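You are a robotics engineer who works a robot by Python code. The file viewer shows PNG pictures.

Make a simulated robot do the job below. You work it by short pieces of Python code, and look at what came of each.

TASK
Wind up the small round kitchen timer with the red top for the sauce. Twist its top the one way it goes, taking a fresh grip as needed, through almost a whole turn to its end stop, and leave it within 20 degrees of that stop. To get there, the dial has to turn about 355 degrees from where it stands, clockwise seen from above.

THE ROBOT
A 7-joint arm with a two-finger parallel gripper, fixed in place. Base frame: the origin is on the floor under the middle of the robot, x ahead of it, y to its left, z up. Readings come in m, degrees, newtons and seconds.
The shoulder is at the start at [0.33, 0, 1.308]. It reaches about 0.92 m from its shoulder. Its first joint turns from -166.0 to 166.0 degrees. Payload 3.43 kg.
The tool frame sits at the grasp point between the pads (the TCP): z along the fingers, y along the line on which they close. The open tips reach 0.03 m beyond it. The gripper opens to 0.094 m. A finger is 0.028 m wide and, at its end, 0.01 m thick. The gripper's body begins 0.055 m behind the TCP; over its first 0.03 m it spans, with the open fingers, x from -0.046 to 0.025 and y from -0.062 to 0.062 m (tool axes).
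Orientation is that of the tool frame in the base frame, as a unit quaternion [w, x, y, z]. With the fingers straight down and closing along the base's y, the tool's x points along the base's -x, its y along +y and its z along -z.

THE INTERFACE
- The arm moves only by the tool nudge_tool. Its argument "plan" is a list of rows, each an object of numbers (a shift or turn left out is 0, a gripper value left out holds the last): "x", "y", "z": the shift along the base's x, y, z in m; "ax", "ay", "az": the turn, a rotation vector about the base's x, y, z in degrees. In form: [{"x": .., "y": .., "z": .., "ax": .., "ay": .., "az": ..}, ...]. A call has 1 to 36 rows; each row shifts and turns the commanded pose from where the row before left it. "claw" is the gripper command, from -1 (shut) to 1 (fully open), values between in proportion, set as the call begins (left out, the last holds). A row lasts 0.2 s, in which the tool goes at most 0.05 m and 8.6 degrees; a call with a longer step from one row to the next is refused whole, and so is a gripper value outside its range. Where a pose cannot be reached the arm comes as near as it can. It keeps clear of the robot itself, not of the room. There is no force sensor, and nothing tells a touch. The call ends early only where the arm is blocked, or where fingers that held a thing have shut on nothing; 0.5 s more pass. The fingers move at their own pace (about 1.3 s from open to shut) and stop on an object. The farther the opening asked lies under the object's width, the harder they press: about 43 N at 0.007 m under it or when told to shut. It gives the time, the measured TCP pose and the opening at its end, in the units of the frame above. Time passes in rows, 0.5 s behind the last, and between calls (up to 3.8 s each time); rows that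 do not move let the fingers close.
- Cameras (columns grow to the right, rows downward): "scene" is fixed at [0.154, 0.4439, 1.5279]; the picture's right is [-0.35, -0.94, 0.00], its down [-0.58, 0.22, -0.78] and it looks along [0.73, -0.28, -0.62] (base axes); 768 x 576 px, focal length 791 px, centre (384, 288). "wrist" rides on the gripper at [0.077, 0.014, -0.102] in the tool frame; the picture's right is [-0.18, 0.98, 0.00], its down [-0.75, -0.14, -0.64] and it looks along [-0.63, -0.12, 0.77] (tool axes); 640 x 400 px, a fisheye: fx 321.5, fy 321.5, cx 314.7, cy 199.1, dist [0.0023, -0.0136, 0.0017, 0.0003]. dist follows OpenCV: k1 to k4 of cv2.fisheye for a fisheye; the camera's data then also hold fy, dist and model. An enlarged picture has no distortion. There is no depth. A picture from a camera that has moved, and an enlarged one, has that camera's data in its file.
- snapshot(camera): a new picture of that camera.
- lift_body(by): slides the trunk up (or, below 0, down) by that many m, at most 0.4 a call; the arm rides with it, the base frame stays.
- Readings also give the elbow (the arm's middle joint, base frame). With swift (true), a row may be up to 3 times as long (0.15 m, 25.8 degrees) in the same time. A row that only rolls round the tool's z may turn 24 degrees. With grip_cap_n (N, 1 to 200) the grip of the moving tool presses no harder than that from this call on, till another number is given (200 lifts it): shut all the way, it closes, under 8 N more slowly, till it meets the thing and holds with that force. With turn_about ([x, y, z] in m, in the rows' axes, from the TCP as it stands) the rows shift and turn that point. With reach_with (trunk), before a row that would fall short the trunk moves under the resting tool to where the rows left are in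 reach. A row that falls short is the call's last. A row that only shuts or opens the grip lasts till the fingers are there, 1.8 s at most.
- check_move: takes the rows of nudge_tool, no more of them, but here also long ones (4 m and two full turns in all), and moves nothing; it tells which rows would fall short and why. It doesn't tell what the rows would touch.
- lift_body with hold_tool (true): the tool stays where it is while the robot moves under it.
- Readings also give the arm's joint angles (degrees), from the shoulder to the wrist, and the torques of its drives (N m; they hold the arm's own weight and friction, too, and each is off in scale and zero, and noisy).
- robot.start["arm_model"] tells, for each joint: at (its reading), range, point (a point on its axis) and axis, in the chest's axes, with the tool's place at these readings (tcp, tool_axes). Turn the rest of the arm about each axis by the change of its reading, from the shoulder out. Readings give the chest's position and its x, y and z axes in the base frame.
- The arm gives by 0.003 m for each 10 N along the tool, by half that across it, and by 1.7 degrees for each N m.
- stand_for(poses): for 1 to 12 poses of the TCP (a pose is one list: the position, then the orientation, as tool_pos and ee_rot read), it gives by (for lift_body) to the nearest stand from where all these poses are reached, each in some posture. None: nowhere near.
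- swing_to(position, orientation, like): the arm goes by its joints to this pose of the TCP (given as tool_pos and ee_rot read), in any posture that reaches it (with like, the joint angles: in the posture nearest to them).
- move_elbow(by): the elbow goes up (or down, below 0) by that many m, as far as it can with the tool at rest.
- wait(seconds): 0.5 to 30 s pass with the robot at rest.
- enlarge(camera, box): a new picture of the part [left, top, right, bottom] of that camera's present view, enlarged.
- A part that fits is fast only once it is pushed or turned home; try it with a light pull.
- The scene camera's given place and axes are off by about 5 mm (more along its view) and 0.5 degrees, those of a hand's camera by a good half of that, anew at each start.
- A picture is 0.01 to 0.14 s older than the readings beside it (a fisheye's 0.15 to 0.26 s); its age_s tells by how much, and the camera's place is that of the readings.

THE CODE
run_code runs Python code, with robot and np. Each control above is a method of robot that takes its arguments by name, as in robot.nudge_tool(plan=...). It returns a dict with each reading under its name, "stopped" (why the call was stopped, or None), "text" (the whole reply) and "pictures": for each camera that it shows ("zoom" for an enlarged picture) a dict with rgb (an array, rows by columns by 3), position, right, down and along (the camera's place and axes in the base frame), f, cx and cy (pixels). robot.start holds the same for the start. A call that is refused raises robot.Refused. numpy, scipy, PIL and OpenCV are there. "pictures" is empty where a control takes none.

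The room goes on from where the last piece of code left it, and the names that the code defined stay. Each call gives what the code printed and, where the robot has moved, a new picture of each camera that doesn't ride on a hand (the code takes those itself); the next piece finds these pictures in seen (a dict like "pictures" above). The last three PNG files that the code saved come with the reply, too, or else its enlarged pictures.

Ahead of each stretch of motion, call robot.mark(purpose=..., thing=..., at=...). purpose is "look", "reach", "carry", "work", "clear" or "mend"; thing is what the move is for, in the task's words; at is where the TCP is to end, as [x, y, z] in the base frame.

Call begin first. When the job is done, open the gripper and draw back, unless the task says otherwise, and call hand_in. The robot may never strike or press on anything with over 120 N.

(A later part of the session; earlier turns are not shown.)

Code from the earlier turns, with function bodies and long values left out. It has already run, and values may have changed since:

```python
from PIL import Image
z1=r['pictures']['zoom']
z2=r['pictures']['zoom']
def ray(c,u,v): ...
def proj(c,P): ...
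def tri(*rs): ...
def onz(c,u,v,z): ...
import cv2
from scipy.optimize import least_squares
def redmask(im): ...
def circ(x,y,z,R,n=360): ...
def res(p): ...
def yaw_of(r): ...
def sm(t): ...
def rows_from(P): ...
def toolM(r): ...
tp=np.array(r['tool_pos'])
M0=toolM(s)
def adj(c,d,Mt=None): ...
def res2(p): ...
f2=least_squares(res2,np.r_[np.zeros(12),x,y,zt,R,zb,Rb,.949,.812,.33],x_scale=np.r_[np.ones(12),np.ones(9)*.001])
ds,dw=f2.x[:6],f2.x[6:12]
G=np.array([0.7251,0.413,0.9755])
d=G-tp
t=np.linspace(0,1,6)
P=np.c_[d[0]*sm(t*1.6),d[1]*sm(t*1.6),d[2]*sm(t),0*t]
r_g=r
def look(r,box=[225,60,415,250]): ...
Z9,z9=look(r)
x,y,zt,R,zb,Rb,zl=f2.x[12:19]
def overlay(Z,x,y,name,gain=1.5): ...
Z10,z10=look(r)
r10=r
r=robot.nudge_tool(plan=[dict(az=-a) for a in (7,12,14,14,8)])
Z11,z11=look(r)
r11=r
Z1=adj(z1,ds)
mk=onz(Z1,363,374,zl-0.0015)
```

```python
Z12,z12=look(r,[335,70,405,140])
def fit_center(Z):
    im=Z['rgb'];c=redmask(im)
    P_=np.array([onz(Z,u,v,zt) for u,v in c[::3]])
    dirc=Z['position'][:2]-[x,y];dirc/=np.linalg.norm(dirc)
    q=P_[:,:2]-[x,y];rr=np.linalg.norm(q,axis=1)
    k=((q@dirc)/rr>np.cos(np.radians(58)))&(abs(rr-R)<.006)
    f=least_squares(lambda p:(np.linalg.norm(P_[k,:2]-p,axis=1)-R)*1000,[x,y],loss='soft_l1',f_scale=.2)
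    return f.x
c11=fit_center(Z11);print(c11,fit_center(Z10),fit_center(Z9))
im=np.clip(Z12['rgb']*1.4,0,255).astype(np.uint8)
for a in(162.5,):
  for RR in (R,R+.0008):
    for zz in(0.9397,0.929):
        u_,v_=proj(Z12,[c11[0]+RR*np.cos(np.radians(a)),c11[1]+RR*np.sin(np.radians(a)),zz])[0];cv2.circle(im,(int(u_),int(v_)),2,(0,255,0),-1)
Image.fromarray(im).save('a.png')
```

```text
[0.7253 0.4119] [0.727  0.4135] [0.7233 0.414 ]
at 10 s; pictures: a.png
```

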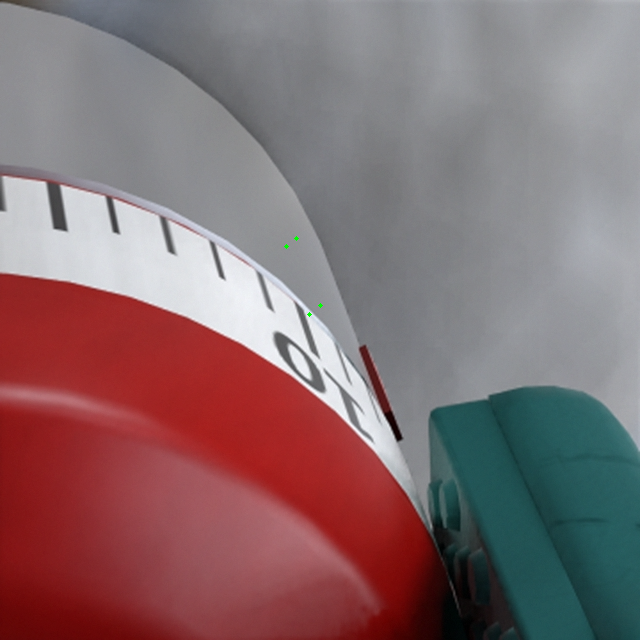

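```python
def ang(Z,c,u,v,z):
    q=onz(Z,u,v,z);return round(np.degrees(np.arctan2(q[1]-c[1],q[0]-c[0]))%360,1),round(np.hypot(q[0]-c[0],q[1]-c[1]),4)
Z2=adj(z2,dw,M0)
mt,_=tri(ray(Z1,363,374),ray(Z2,303,254));mb,_=tri(ray(Z1,367,404),ray(Z2,283,241))
for m in(mt,mb):print(m,np.degrees(np.arctan2(m[1]-y,m[0]-x)),np.hypot(m[1]-y,m[0]-x))
print('start 0 tick',ang(Z1,[x,y],361,366,zl),'10',ang(Z1,[x,y],497,305,zl))
print('mark top',ang(Z12,c11,392,412,mt[2]),ang(Z12,c11,402,438,mt[2]),'bottom',ang(Z12,c11,365,346,mb[2]))
print('15',ang(Z12,c11,54,183,zl),'10',ang(Z12,c11,297,303,zl))
print('before 15',ang(Z10,fit_center(Z10),373,110,zl))
```

```text
[0.6945 0.4227 0.9395] 162.32453987826133 0.0320256535318978
[0.6956 0.4232 0.929 ] 161.00946963124457 0.031189719004020837
start 0 tick (np.float64(161.9), np.float64(0.0313)) 10 (np.float64(223.5), np.float64(0.0312))
mark top (np.float64(147.0), np.float64(0.0321)) (np.float64(143.6), np.float64(0.0321)) bottom (np.float64(146.6), np.float64(0.032))
15 (np.float64(195.8), np.float64(0.0312)) 10 (np.float64(165.7), np.float64(0.0315))
before 15 (np.float64(251.3), np.float64(0.0315))
at 10 s; pictures: none, as the robot has not moved
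```

```python
robot.mark(purpose='work',thing='red top of the kitchen timer',at=[0.7251,0.413,0.9715])
r=robot.nudge_tool(plan=[dict(z=-0.003),dict(z=-0.002),dict(az=-3),dict(az=-9),dict(az=-12),dict(az=-6)],grip_cap_n=32)
print(r['text'],yaw_of(r))
Z13,z13=look(r);r13=r
c13=fit_center(Z13);print(c13)
overlay(Z13,*c13,'a.png',1.2)
Z14,z14=look(r,[310,60,400,150])
Image.fromarray(Z14['rgb']).save('b.png')
```

```text
clock: 11.1
tool_pos: [0.7253, 0.4133, 0.978]
ee_rot: [0.0, -0.07, 0.998, 0.001]
width: 0.0608
joint angles: [-84.3, 77.6, 92.3, 68.8, -79.1, -83.5, 6.6]
joint torques: [0.35, 18.64, -5.55, 0.12, 0.06, 0.77, 0.0]
elbow: [0.4029, 0.3552, 1.2267]
joints allow a turn about the tool's z of: [160.0, -180.0]
trunk travel left (down, up): [-0.503, 0.107]
chest position: [0.3307, 0.0002, 1.3076]
chest axes: [[1.0, 0.0, 0.0002], [0.0, 1.0, 0.0001], [-0.0002, -0.0001, 1.0]] (np.float64(8.024334319031222), array([-0.0001,  0.002 , -1.    ]))
[0.7263 0.4105]
at 11 s; pictures: scene, a.png, b.png
```

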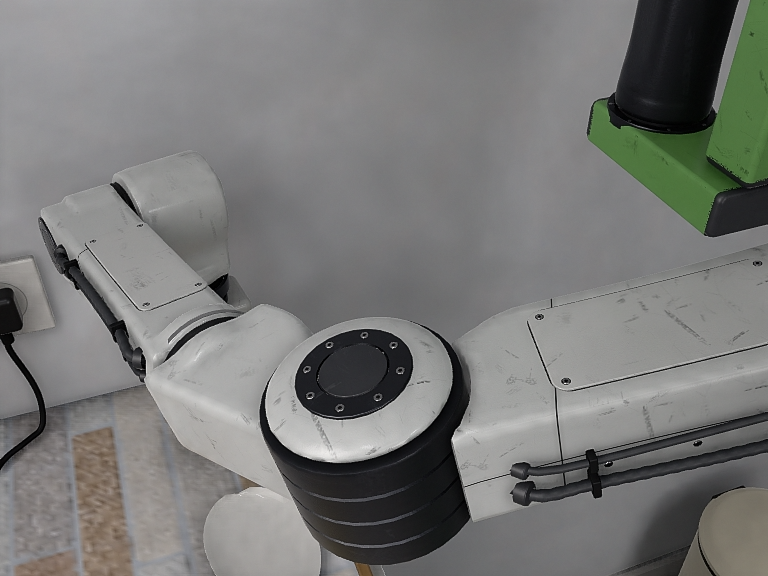

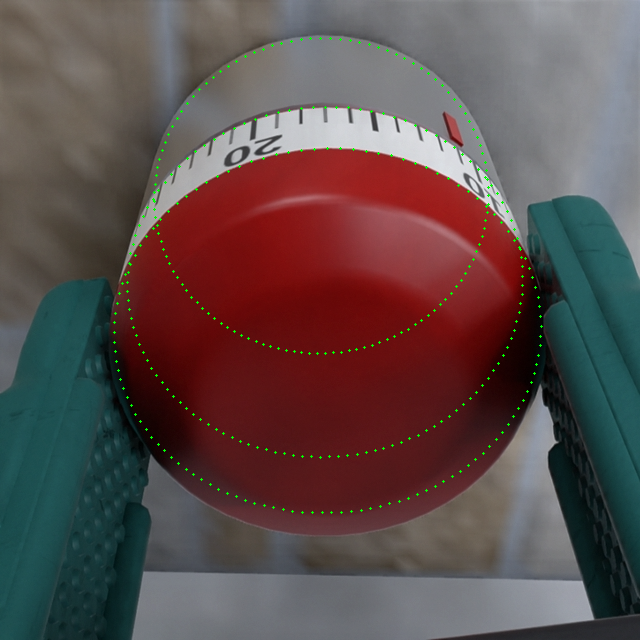

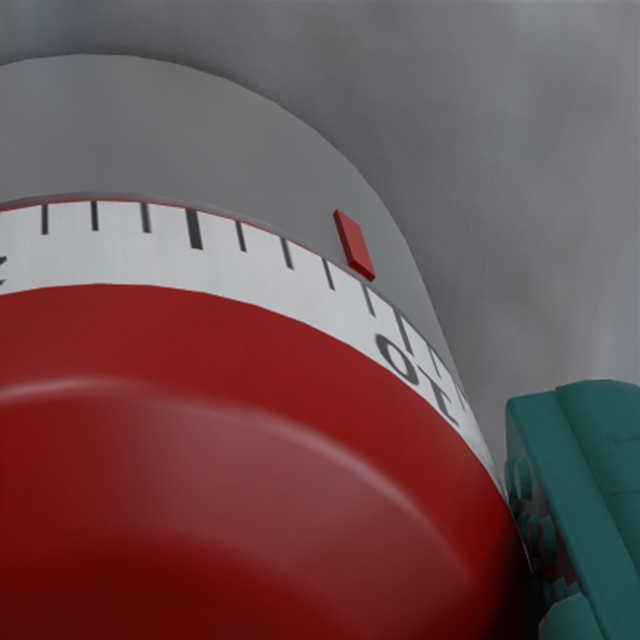

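```python
print('mark',ang(Z14,c13,363,269,mt[2]))
r=robot.nudge_tool(plan=[dict(az=-a) for a in (7,14,17,17,17,14,7)])
print(r['text'],yaw_of(r))
Z15,z15=look(r);r15=r
c15=fit_center(Z15);print(c15)
overlay(Z15,*c15,'a.png',1.2)
Z16,z16=look(r,[240,65,325,150])
Image.fromarray(np.clip(Z16['rgb']*1.3,0,255).astype(np.uint8)).save('b.png')
```

```text
mark (np.float64(141.6), np.float64(0.0319))
clock: 12.9
tool_pos: [0.7244, 0.4114, 0.9764]
ee_rot: [0.0, 0.675, 0.738, -0.002]
width: 0.0608
joint angles: [-84.2, 79.8, 95.8, 68.8, -82.6, -81.1, 99.2]
joint torques: [0.4, 18.44, -6.05, -0.86, 0.27, 1.08, 0.05]
elbow: [0.4033, 0.3593, 1.2385]
joints allow a turn about the tool's z of: [70.0, -270.0]
trunk travel left (down, up): [-0.503, 0.107]
chest position: [0.3301, -0.0012, 1.3073]
chest axes: [[1.0, 0.0001, 0.0002], [-0.0001, 1.0, 0.0001], [-0.0002, -0.0001, 1.0]] (np.float64(-84.89397549339195), array([-0.0027, -0.003 , -1.    ]))
[0.7214 0.4097]
at 13 s; pictures: scene, a.png, b.png
```

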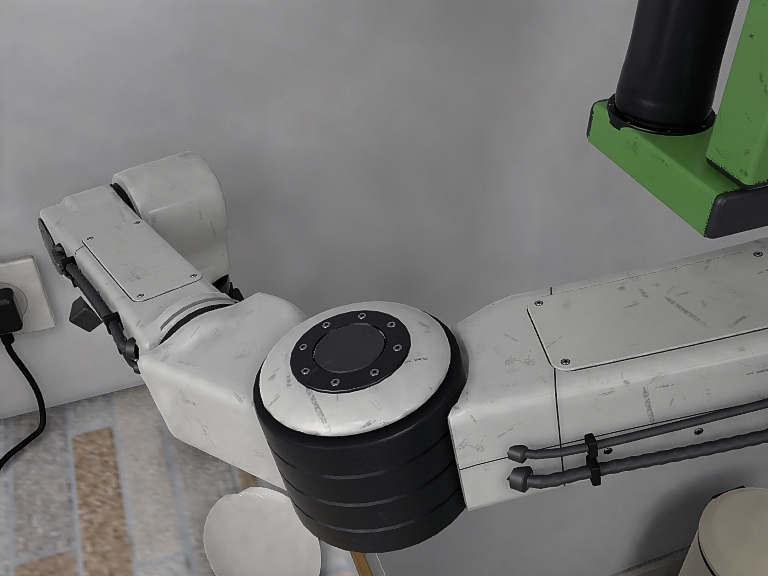

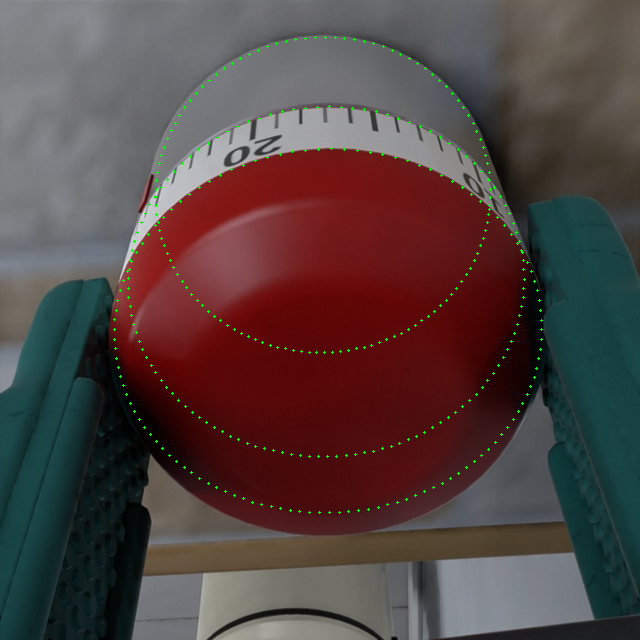

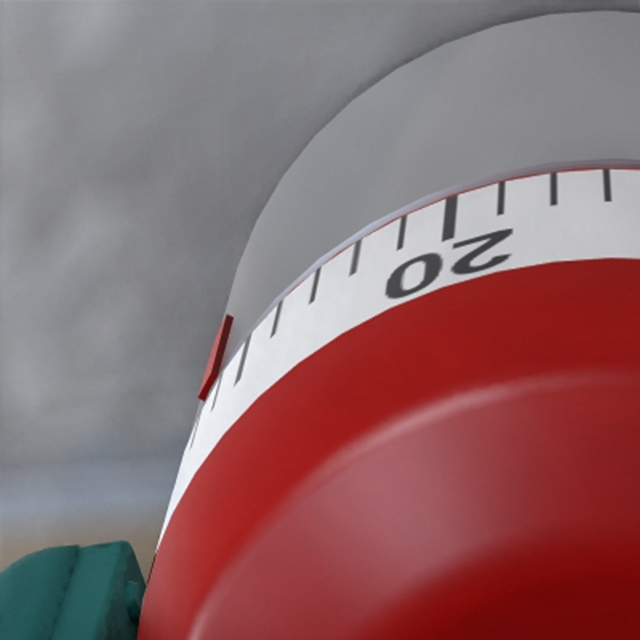

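```python
print('mark top',ang(Z16,c15,205,385,mt[2]),'bottom',ang(Z16,c15,221,328,mb[2]))
print('20',ang(Z16,c15,452,195,zl),'25',ang(Z16,c15,249,334,zl))
print('earlier 15',ang(Z14,c13,190,208,zl),'10',ang(Z14,c13,397,310,zl))
for Z,c,rr in((Z9,fit_center(Z9),r_g),(Z10,fit_center(Z10),r10),(Z11,c11,r11),(Z13,c13,r13),(Z15,c15,r15)):
    Mt=toolM(rr);print(Mt.T@(Z['position']-rr['tool_pos']),Mt.T@(np.r_[c,zt]-Z['position']))
```

```text
mark top (np.float64(145.3), np.float64(0.0321)) bottom (np.float64(146.2), np.float64(0.0321))
20 (np.float64(104.2), np.float64(0.0313)) 25 (np.float64(135.0), np.float64(0.0316))
earlier 15 (np.float64(166.2), np.float64(0.0313)) 10 (np.float64(135.5), np.float64(0.0317))
[ 0.0804  0.0114 -0.1025] [-0.0808 -0.0097  0.1227]
[ 0.0796  0.008  -0.1026] [-0.0798 -0.0105  0.1235]
[ 0.0794  0.0094 -0.1011] [-0.0794 -0.0108  0.122 ]
[ 0.0785  0.0077 -0.1011] [-0.0791 -0.0106  0.1229]
[ 0.0777  0.0076 -0.1025] [-0.0791 -0.0107  0.1227]
at 13 s; pictures: none, as the robot has not moved
```

```python
robot.mark(purpose='reach',thing='red top of the kitchen timer (fresh grip)',at=G.tolist())
r=robot.nudge_tool(plan=[dict(x=0)],claw=0.8)
print(r['width'],r['tool_pos'],r['stopped'])
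assert r['width']>0.078
st=(8,18,23,23,23,23,23,23,20,10)
plan=[dict(az=a) for a in st]
plan[0]['z']=0.005
print(robot.check_move(plan=plan)['text'])
r=robot.nudge_tool(plan=plan)
print(r['text'],yaw_of(r))
Z17,z17=look(r);r17=r
c17=fit_center(Z17);print(c17,toolM(r).T@(np.r_[c17,zt]-Z17['position']))
overlay(Z17,*c17,'a.png',1.4)
```

```text
0.085 [0.7253, 0.4123, 0.9718] None
every row is in reach
clock: 16.2
tool_pos: [0.7242, 0.4131, 0.9769]
ee_rot: [-0.001, 0.815, -0.58, -0.001]
width: 0.085
joint angles: [-84.6, 74.4, 87.3, 69.2, -74.2, -87.0, -93.7]
joint torques: [0.43, 22.57, -9.09, 1.74, -1.08, -0.02, -0.01]
elbow: [0.4, 0.3531, 1.2142]
joints allow a turn about the tool's z of: [260.0, -80.0]
trunk travel left (down, up): [-0.503, 0.107]
chest position: [0.3295, 0.0001, 1.3073]
chest axes: [[1.0, 0.0, -0.0002], [0.0, 1.0, -0.0002], [0.0002, 0.0002, 1.0]] (np.float64(109.12443459577646), array([-0.0005,  0.0028, -1.    ]))
[0.7236 0.4166] [-0.0819 -0.01    0.123 ]
at 16 s; pictures: scene, a.png
```

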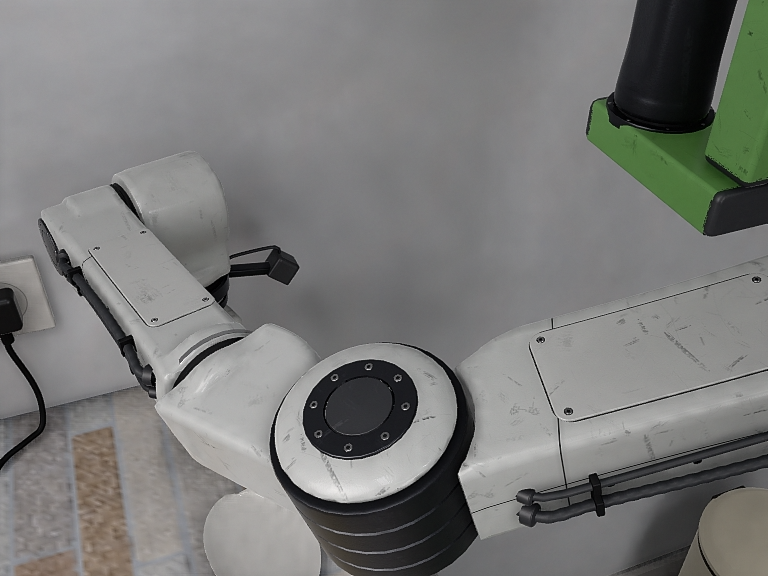

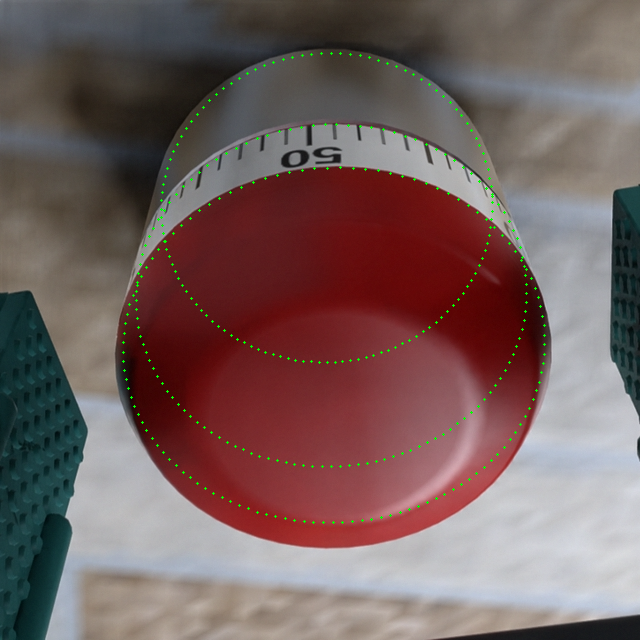

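```python
a50=ang(Z17,c17,309,125,zl);print('50 tick',a50)
assert abs(a50[0]-285)<6
robot.mark(purpose='work',thing='red top of the kitchen timer',at=[0.7245,0.414,0.9715])
r=robot.nudge_tool(plan=[dict(x=-0.0007,y=0.0011),dict(x=0)],claw=-1,grip_cap_n=32)
print(r['width'],r['tool_pos'],r['clock'])
Z18,z18=look(r);c18=fit_center(Z18);print(c18,toolM(r).T@(np.r_[c18,zt]-Z18['position']))
overlay(Z18,*c18,'b.png',1.4)
assert r['width']<0.063
r=robot.nudge_tool(plan=[dict(z=-0.003),dict(z=-0.003)]+[dict(az=-a) for a in (4,11,16,17,17,17,17,17,16,12,6)])
print(r['text'],yaw_of(r))
Z19,z19=look(r);r19=r
c19=fit_center(Z19);print(c19)
overlay(Z19,*c19,'a.png',1.2)
Z20,z20=look(r,[280,55,370,145])
Image.fromarray(np.clip(Z20['rgb']*1.2,0,255).astype(np.uint8)).save('c.png')
```

```text
50 tick (np.float64(285.4), np.float64(0.0314))
0.0611 [0.7237, 0.4142, 0.9759] 18.0
[0.7232 0.4158] [-0.0806 -0.0102  0.1225]
clock: 21.1
tool_pos: [0.7251, 0.4126, 0.9764]
ee_rot: [0.001, 0.347, 0.938, 0.0]
width: 0.0611
joint angles: [-84.4, 78.7, 94.2, 68.6, -81.1, -82.0, 55.5]
joint torques: [-1.04, 17.31, -4.92, -0.05, 0.32, 0.52, 0.03]
elbow: [0.402, 0.358, 1.2349]
joints allow a turn about the tool's z of: [110.0, -230.0]
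trunk travel left (down, up): [-0.503, 0.107]
chest position: [0.3291, -0.0002, 1.3068]
chest axes: [[1.0, 0.0, 0.0002], [0.0, 1.0, 0.0001], [-0.0002, -0.0001, 1.0]] (np.float64(-40.60253725153663), array([ 0.0019, -0.0007, -1.    ]))
[0.724  0.4103]
at 21 s; pictures: scene, b.png, a.png, c.png
```

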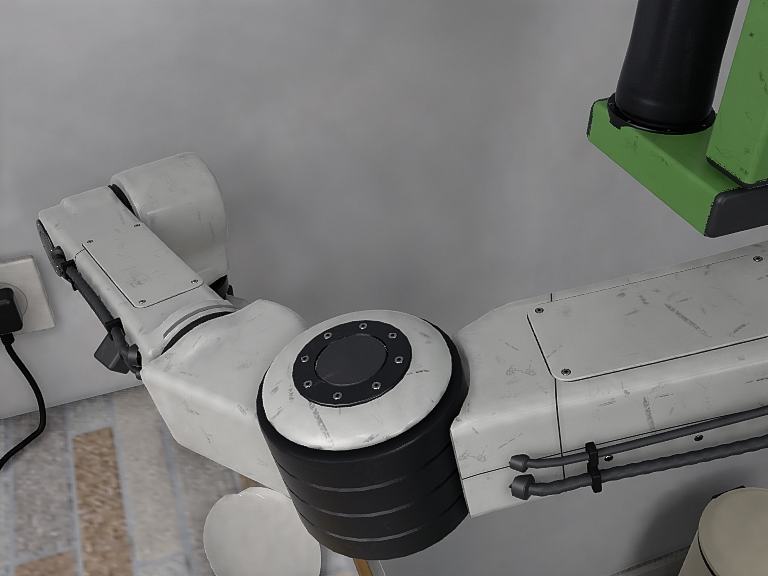

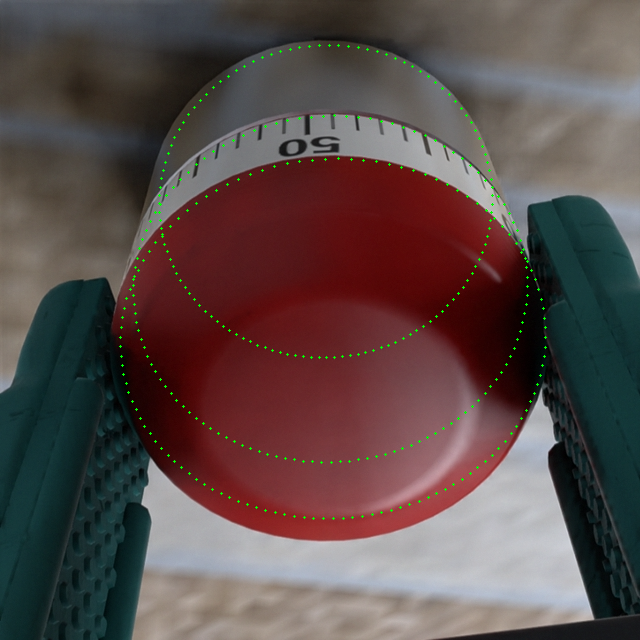

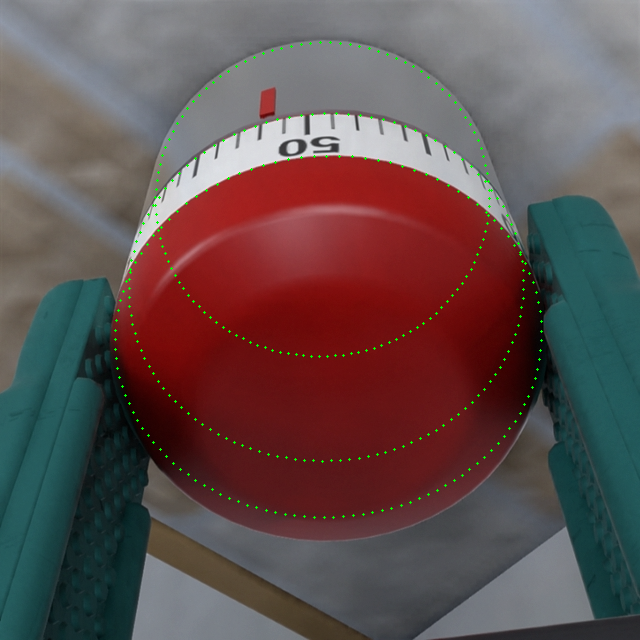

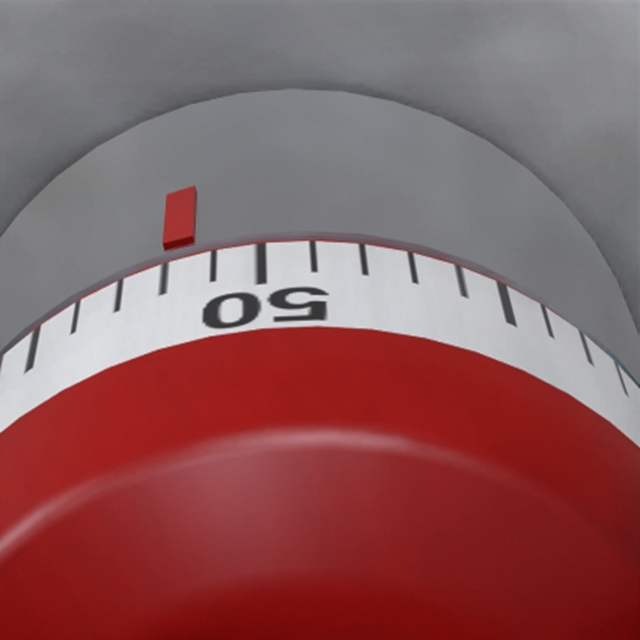

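```python
print('mark',ang(Z20,c19,178,240,mt[2]))
r=robot.nudge_tool(plan=[dict(az=-a) for a in (7,12,10,7,3)])
print(r['text'],yaw_of(r))
Z21,z21=look(r);c21=fit_center(Z21);print(c21)
Z22,z22=look(r,[245,62,335,152])
Image.fromarray(np.clip(Z22['rgb']*1.2,0,255).astype(np.uint8)).save('a.png')
```

```text
mark (np.float64(144.8), np.float64(0.0319))
clock: 22.5
tool_pos: [0.7248, 0.4125, 0.9764]
ee_rot: [0.001, 0.642, 0.767, -0.001]
width: 0.0611
joint angles: [-84.2, 79.7, 95.9, 68.4, -82.7, -80.9, 94.6]
joint torques: [-0.89, 17.75, -5.24, -1.15, 0.59, 0.79, 0.01]
elbow: [0.4049, 0.3592, 1.238]
joints allow a turn about the tool's z of: [70.0, -270.0]
trunk travel left (down, up): [-0.503, 0.107]
chest position: [0.3291, -0.0003, 1.3072]
chest axes: [[1.0, -0.0001, 0.0002], [0.0001, 1.0, 0.0001], [-0.0002, -0.0001, 1.0]] (np.float64(-79.86048881863464), array([ 0.0002, -0.0028, -1.    ]))
[0.7223 0.4105]
at 22 s; pictures: scene, a.png
```

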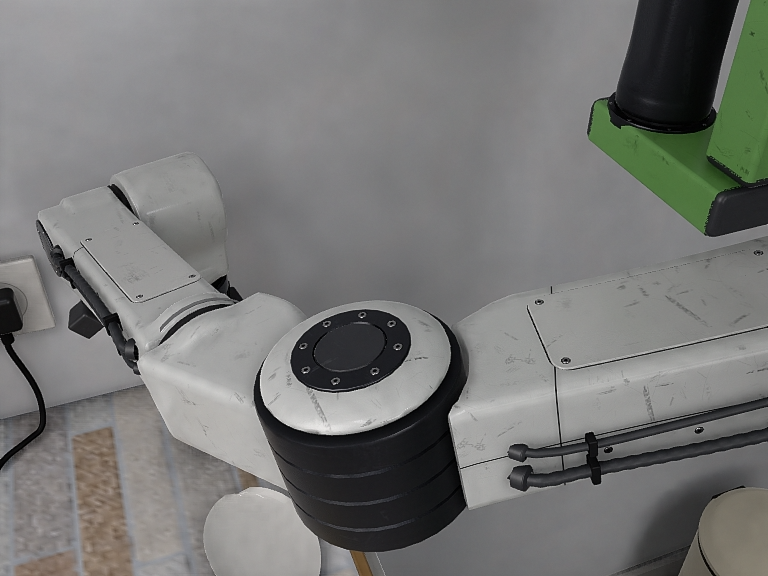

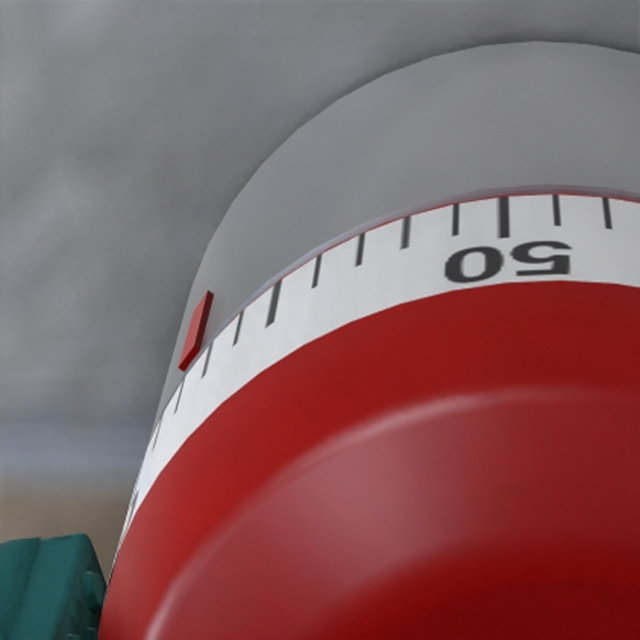

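```python
print('mark top',ang(Z22,c21,188,354,mt[2]),'bottom',ang(Z22,c21,201,302,mb[2]))
for n,uv in((50,(503,197)),(55,(279,282)),(56,(243,311)),(57,(213,342)),(58,(186,376))):print(n,ang(Z22,c21,*uv,zl))
for n,uv in((45,(502,280)),(50,(262,242)),(51,(214,250)),(52,(166,262)),(55,(37,327))):print('prev',n,ang(Z20,c19,*uv,zl))
print('prev mark',ang(Z20,c19,178,241,mt[2]),ang(Z20,c19,181,190,mb[2]))
for n,uv in((-5,(290,353)),(-1,(345,365)),(0,(361,366)),(1,(376,365)),(5,(436,348)),(10,(497,305))):print('start',n,ang(Z1,[x,y],*uv,zl))
Image.fromarray(z1['rgb'][250:420,220:540]).resize((1280,680),Image.BICUBIC).save('b.png')
Z23,z23=look(r,[250,85,300,135])
Image.fromarray(np.clip(Z23['rgb']*1.1,0,255).astype(np.uint8)).save('a.png')
```

```text
mark top (np.float64(142.8), np.float64(0.032)) bottom (np.float64(143.8), np.float64(0.0319))
50 (np.float64(95.3), np.float64(0.0312))
55 (np.float64(126.0), np.float64(0.0312))
56 (np.float64(132.2), np.float64(0.0313))
57 (np.float64(138.1), np.float64(0.0314))
58 (np.float64(144.1), np.float64(0.0315))
prev 45 (np.float64(103.6), np.float64(0.0315))
prev 50 (np.float64(134.4), np.float64(0.0313))
prev 51 (np.float64(140.4), np.float64(0.0312))
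prev 52 (np.float64(146.6), np.float64(0.0313))
prev 55 (np.float64(165.3), np.float64(0.0314))
prev mark (np.float64(144.8), np.float64(0.0318)) (np.float64(145.0), np.float64(0.0318))
start -5 (np.float64(131.5), np.float64(0.0314))
start -1 (np.float64(155.4), np.float64(0.0311))
start 0 (np.float64(161.9), np.float64(0.0313))
start 1 (np.float64(167.7), np.float64(0.0313))
start 5 (np.float64(192.0), np.float64(0.031))
start 10 (np.float64(223.5), np.float64(0.0312))
at 22 s; pictures: b.png, a.png
```

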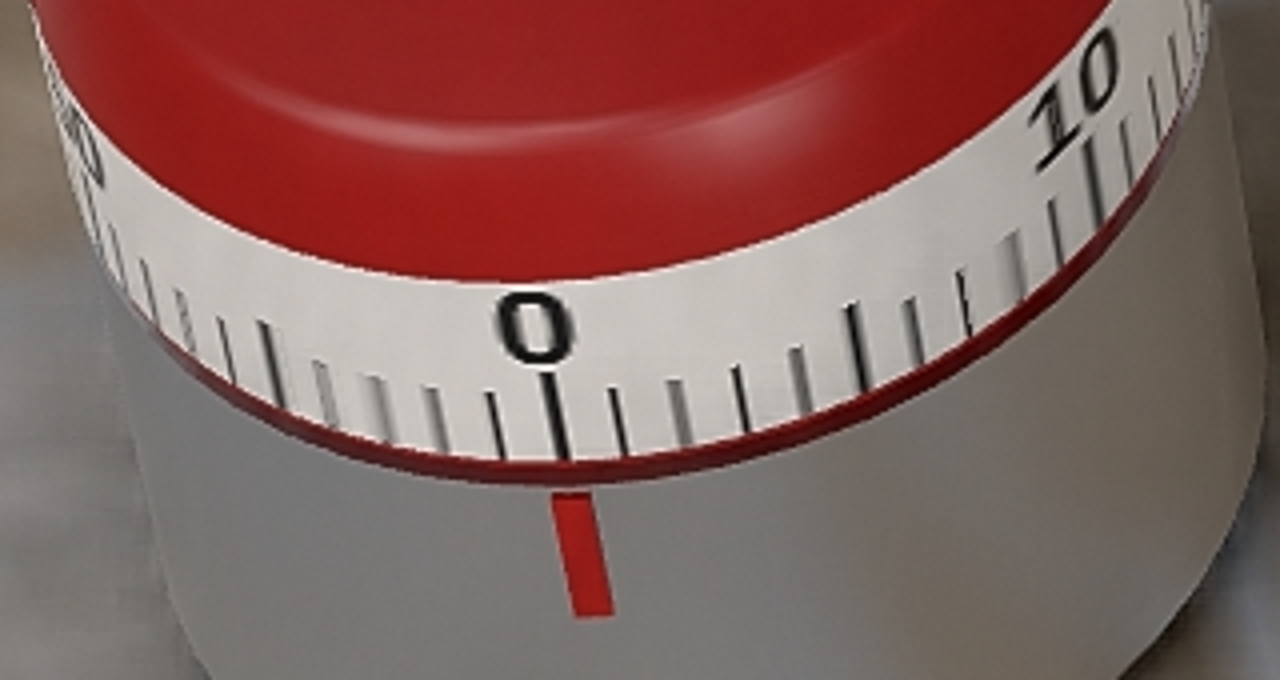

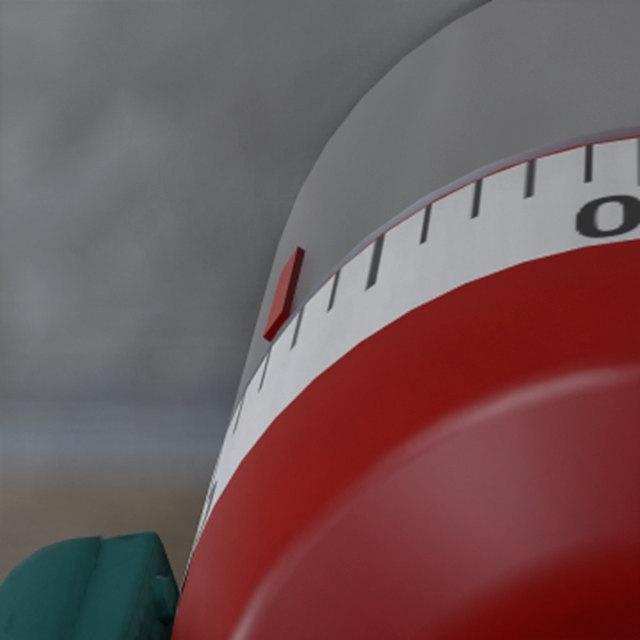

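```python
robot.mark(purpose='clear',thing='kitchen timer',at=[0.655,0.413,1.09])
r=robot.nudge_tool(plan=[dict(x=0)],claw=1)
print(r['width'],r['tool_pos'])
assert r['width']>0.085
t=np.linspace(0,1,9)
P=np.c_[-0.07*sm((t-0.375)/0.625),0*t,0.12*sm(t*1.1),0*t]
r=robot.nudge_tool(plan=rows_from(P))
print(r['text'])
w=robot.snapshot(camera='wrist')['pictures']['wrist']
Image.fromarray(w['rgb']).save('b.png')
cc=redmask(w['rgb']).mean(0);print(cc)
Z24,z24=look(r,[int(cc[0]-45),max(0,int(cc[1]-55)),int(cc[0]+55),max(0,int(cc[1]-55))+100])
Image.fromarray(np.clip(Z24['rgb']*1.2,0,255).astype(np.uint8)).save('a.png')
print(fit_center(Z24))
```

```text
0.0941 [0.7248, 0.4152, 0.9707]
clock: 25.4
tool_pos: [0.6523, 0.414, 1.0897]
ee_rot: [0.001, 0.642, 0.766, -0.001]
width: 0.0941
joint angles: [-96.3, 84.7, 85.5, 84.3, -84.5, -93.8, 92.3]
joint torques: [0.31, 21.7, -9.75, 0.42, -1.0, -0.02, 0.03]
elbow: [0.326, 0.374, 1.2752]
joints allow a turn about the tool's z of: [80.0, -270.0]
trunk travel left (down, up): [-0.503, 0.107]
chest position: [0.3295, 0.0001, 1.3071]
chest axes: [[1.0, -0.0001, -0.0001], [0.0001, 1.0, -0.0002], [0.0001, 0.0002, 1.0]]
[406.8605  82.3953]
[0.7204 0.4098]
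at 25 s; pictures: scene, b.png, a.png
```

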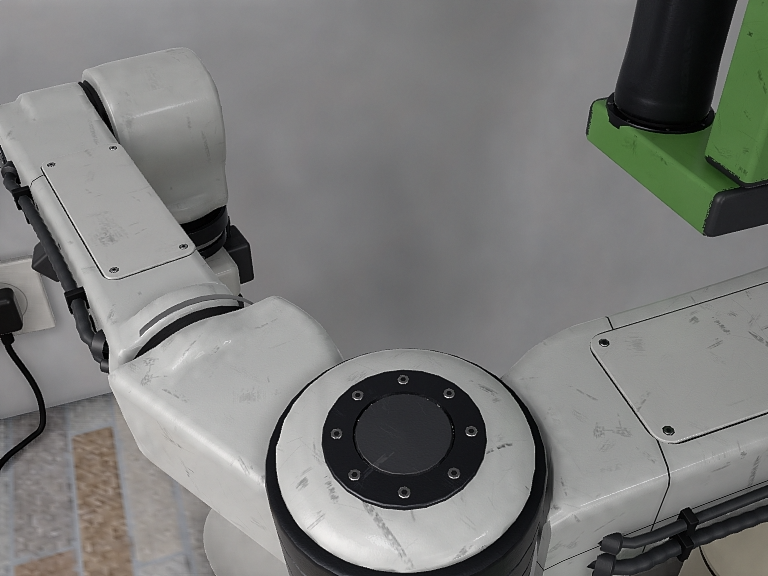

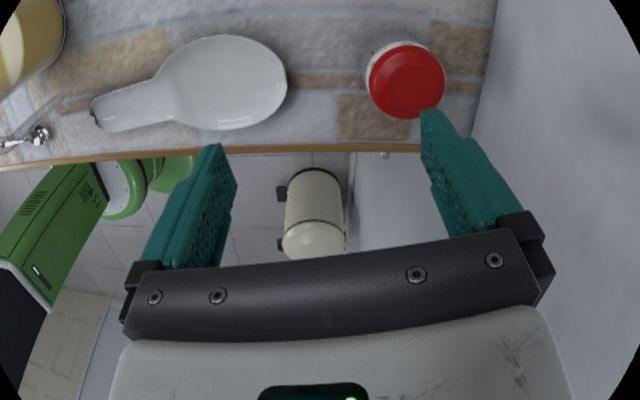

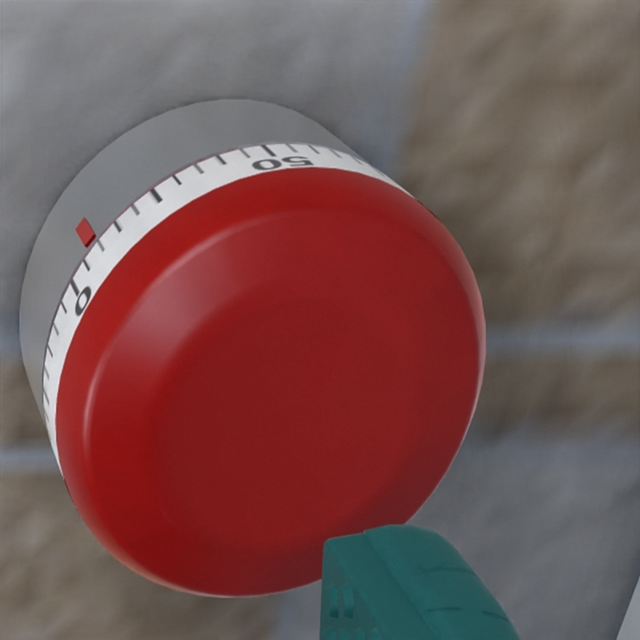

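Request:
hand_in()

```text
Handed in.
```

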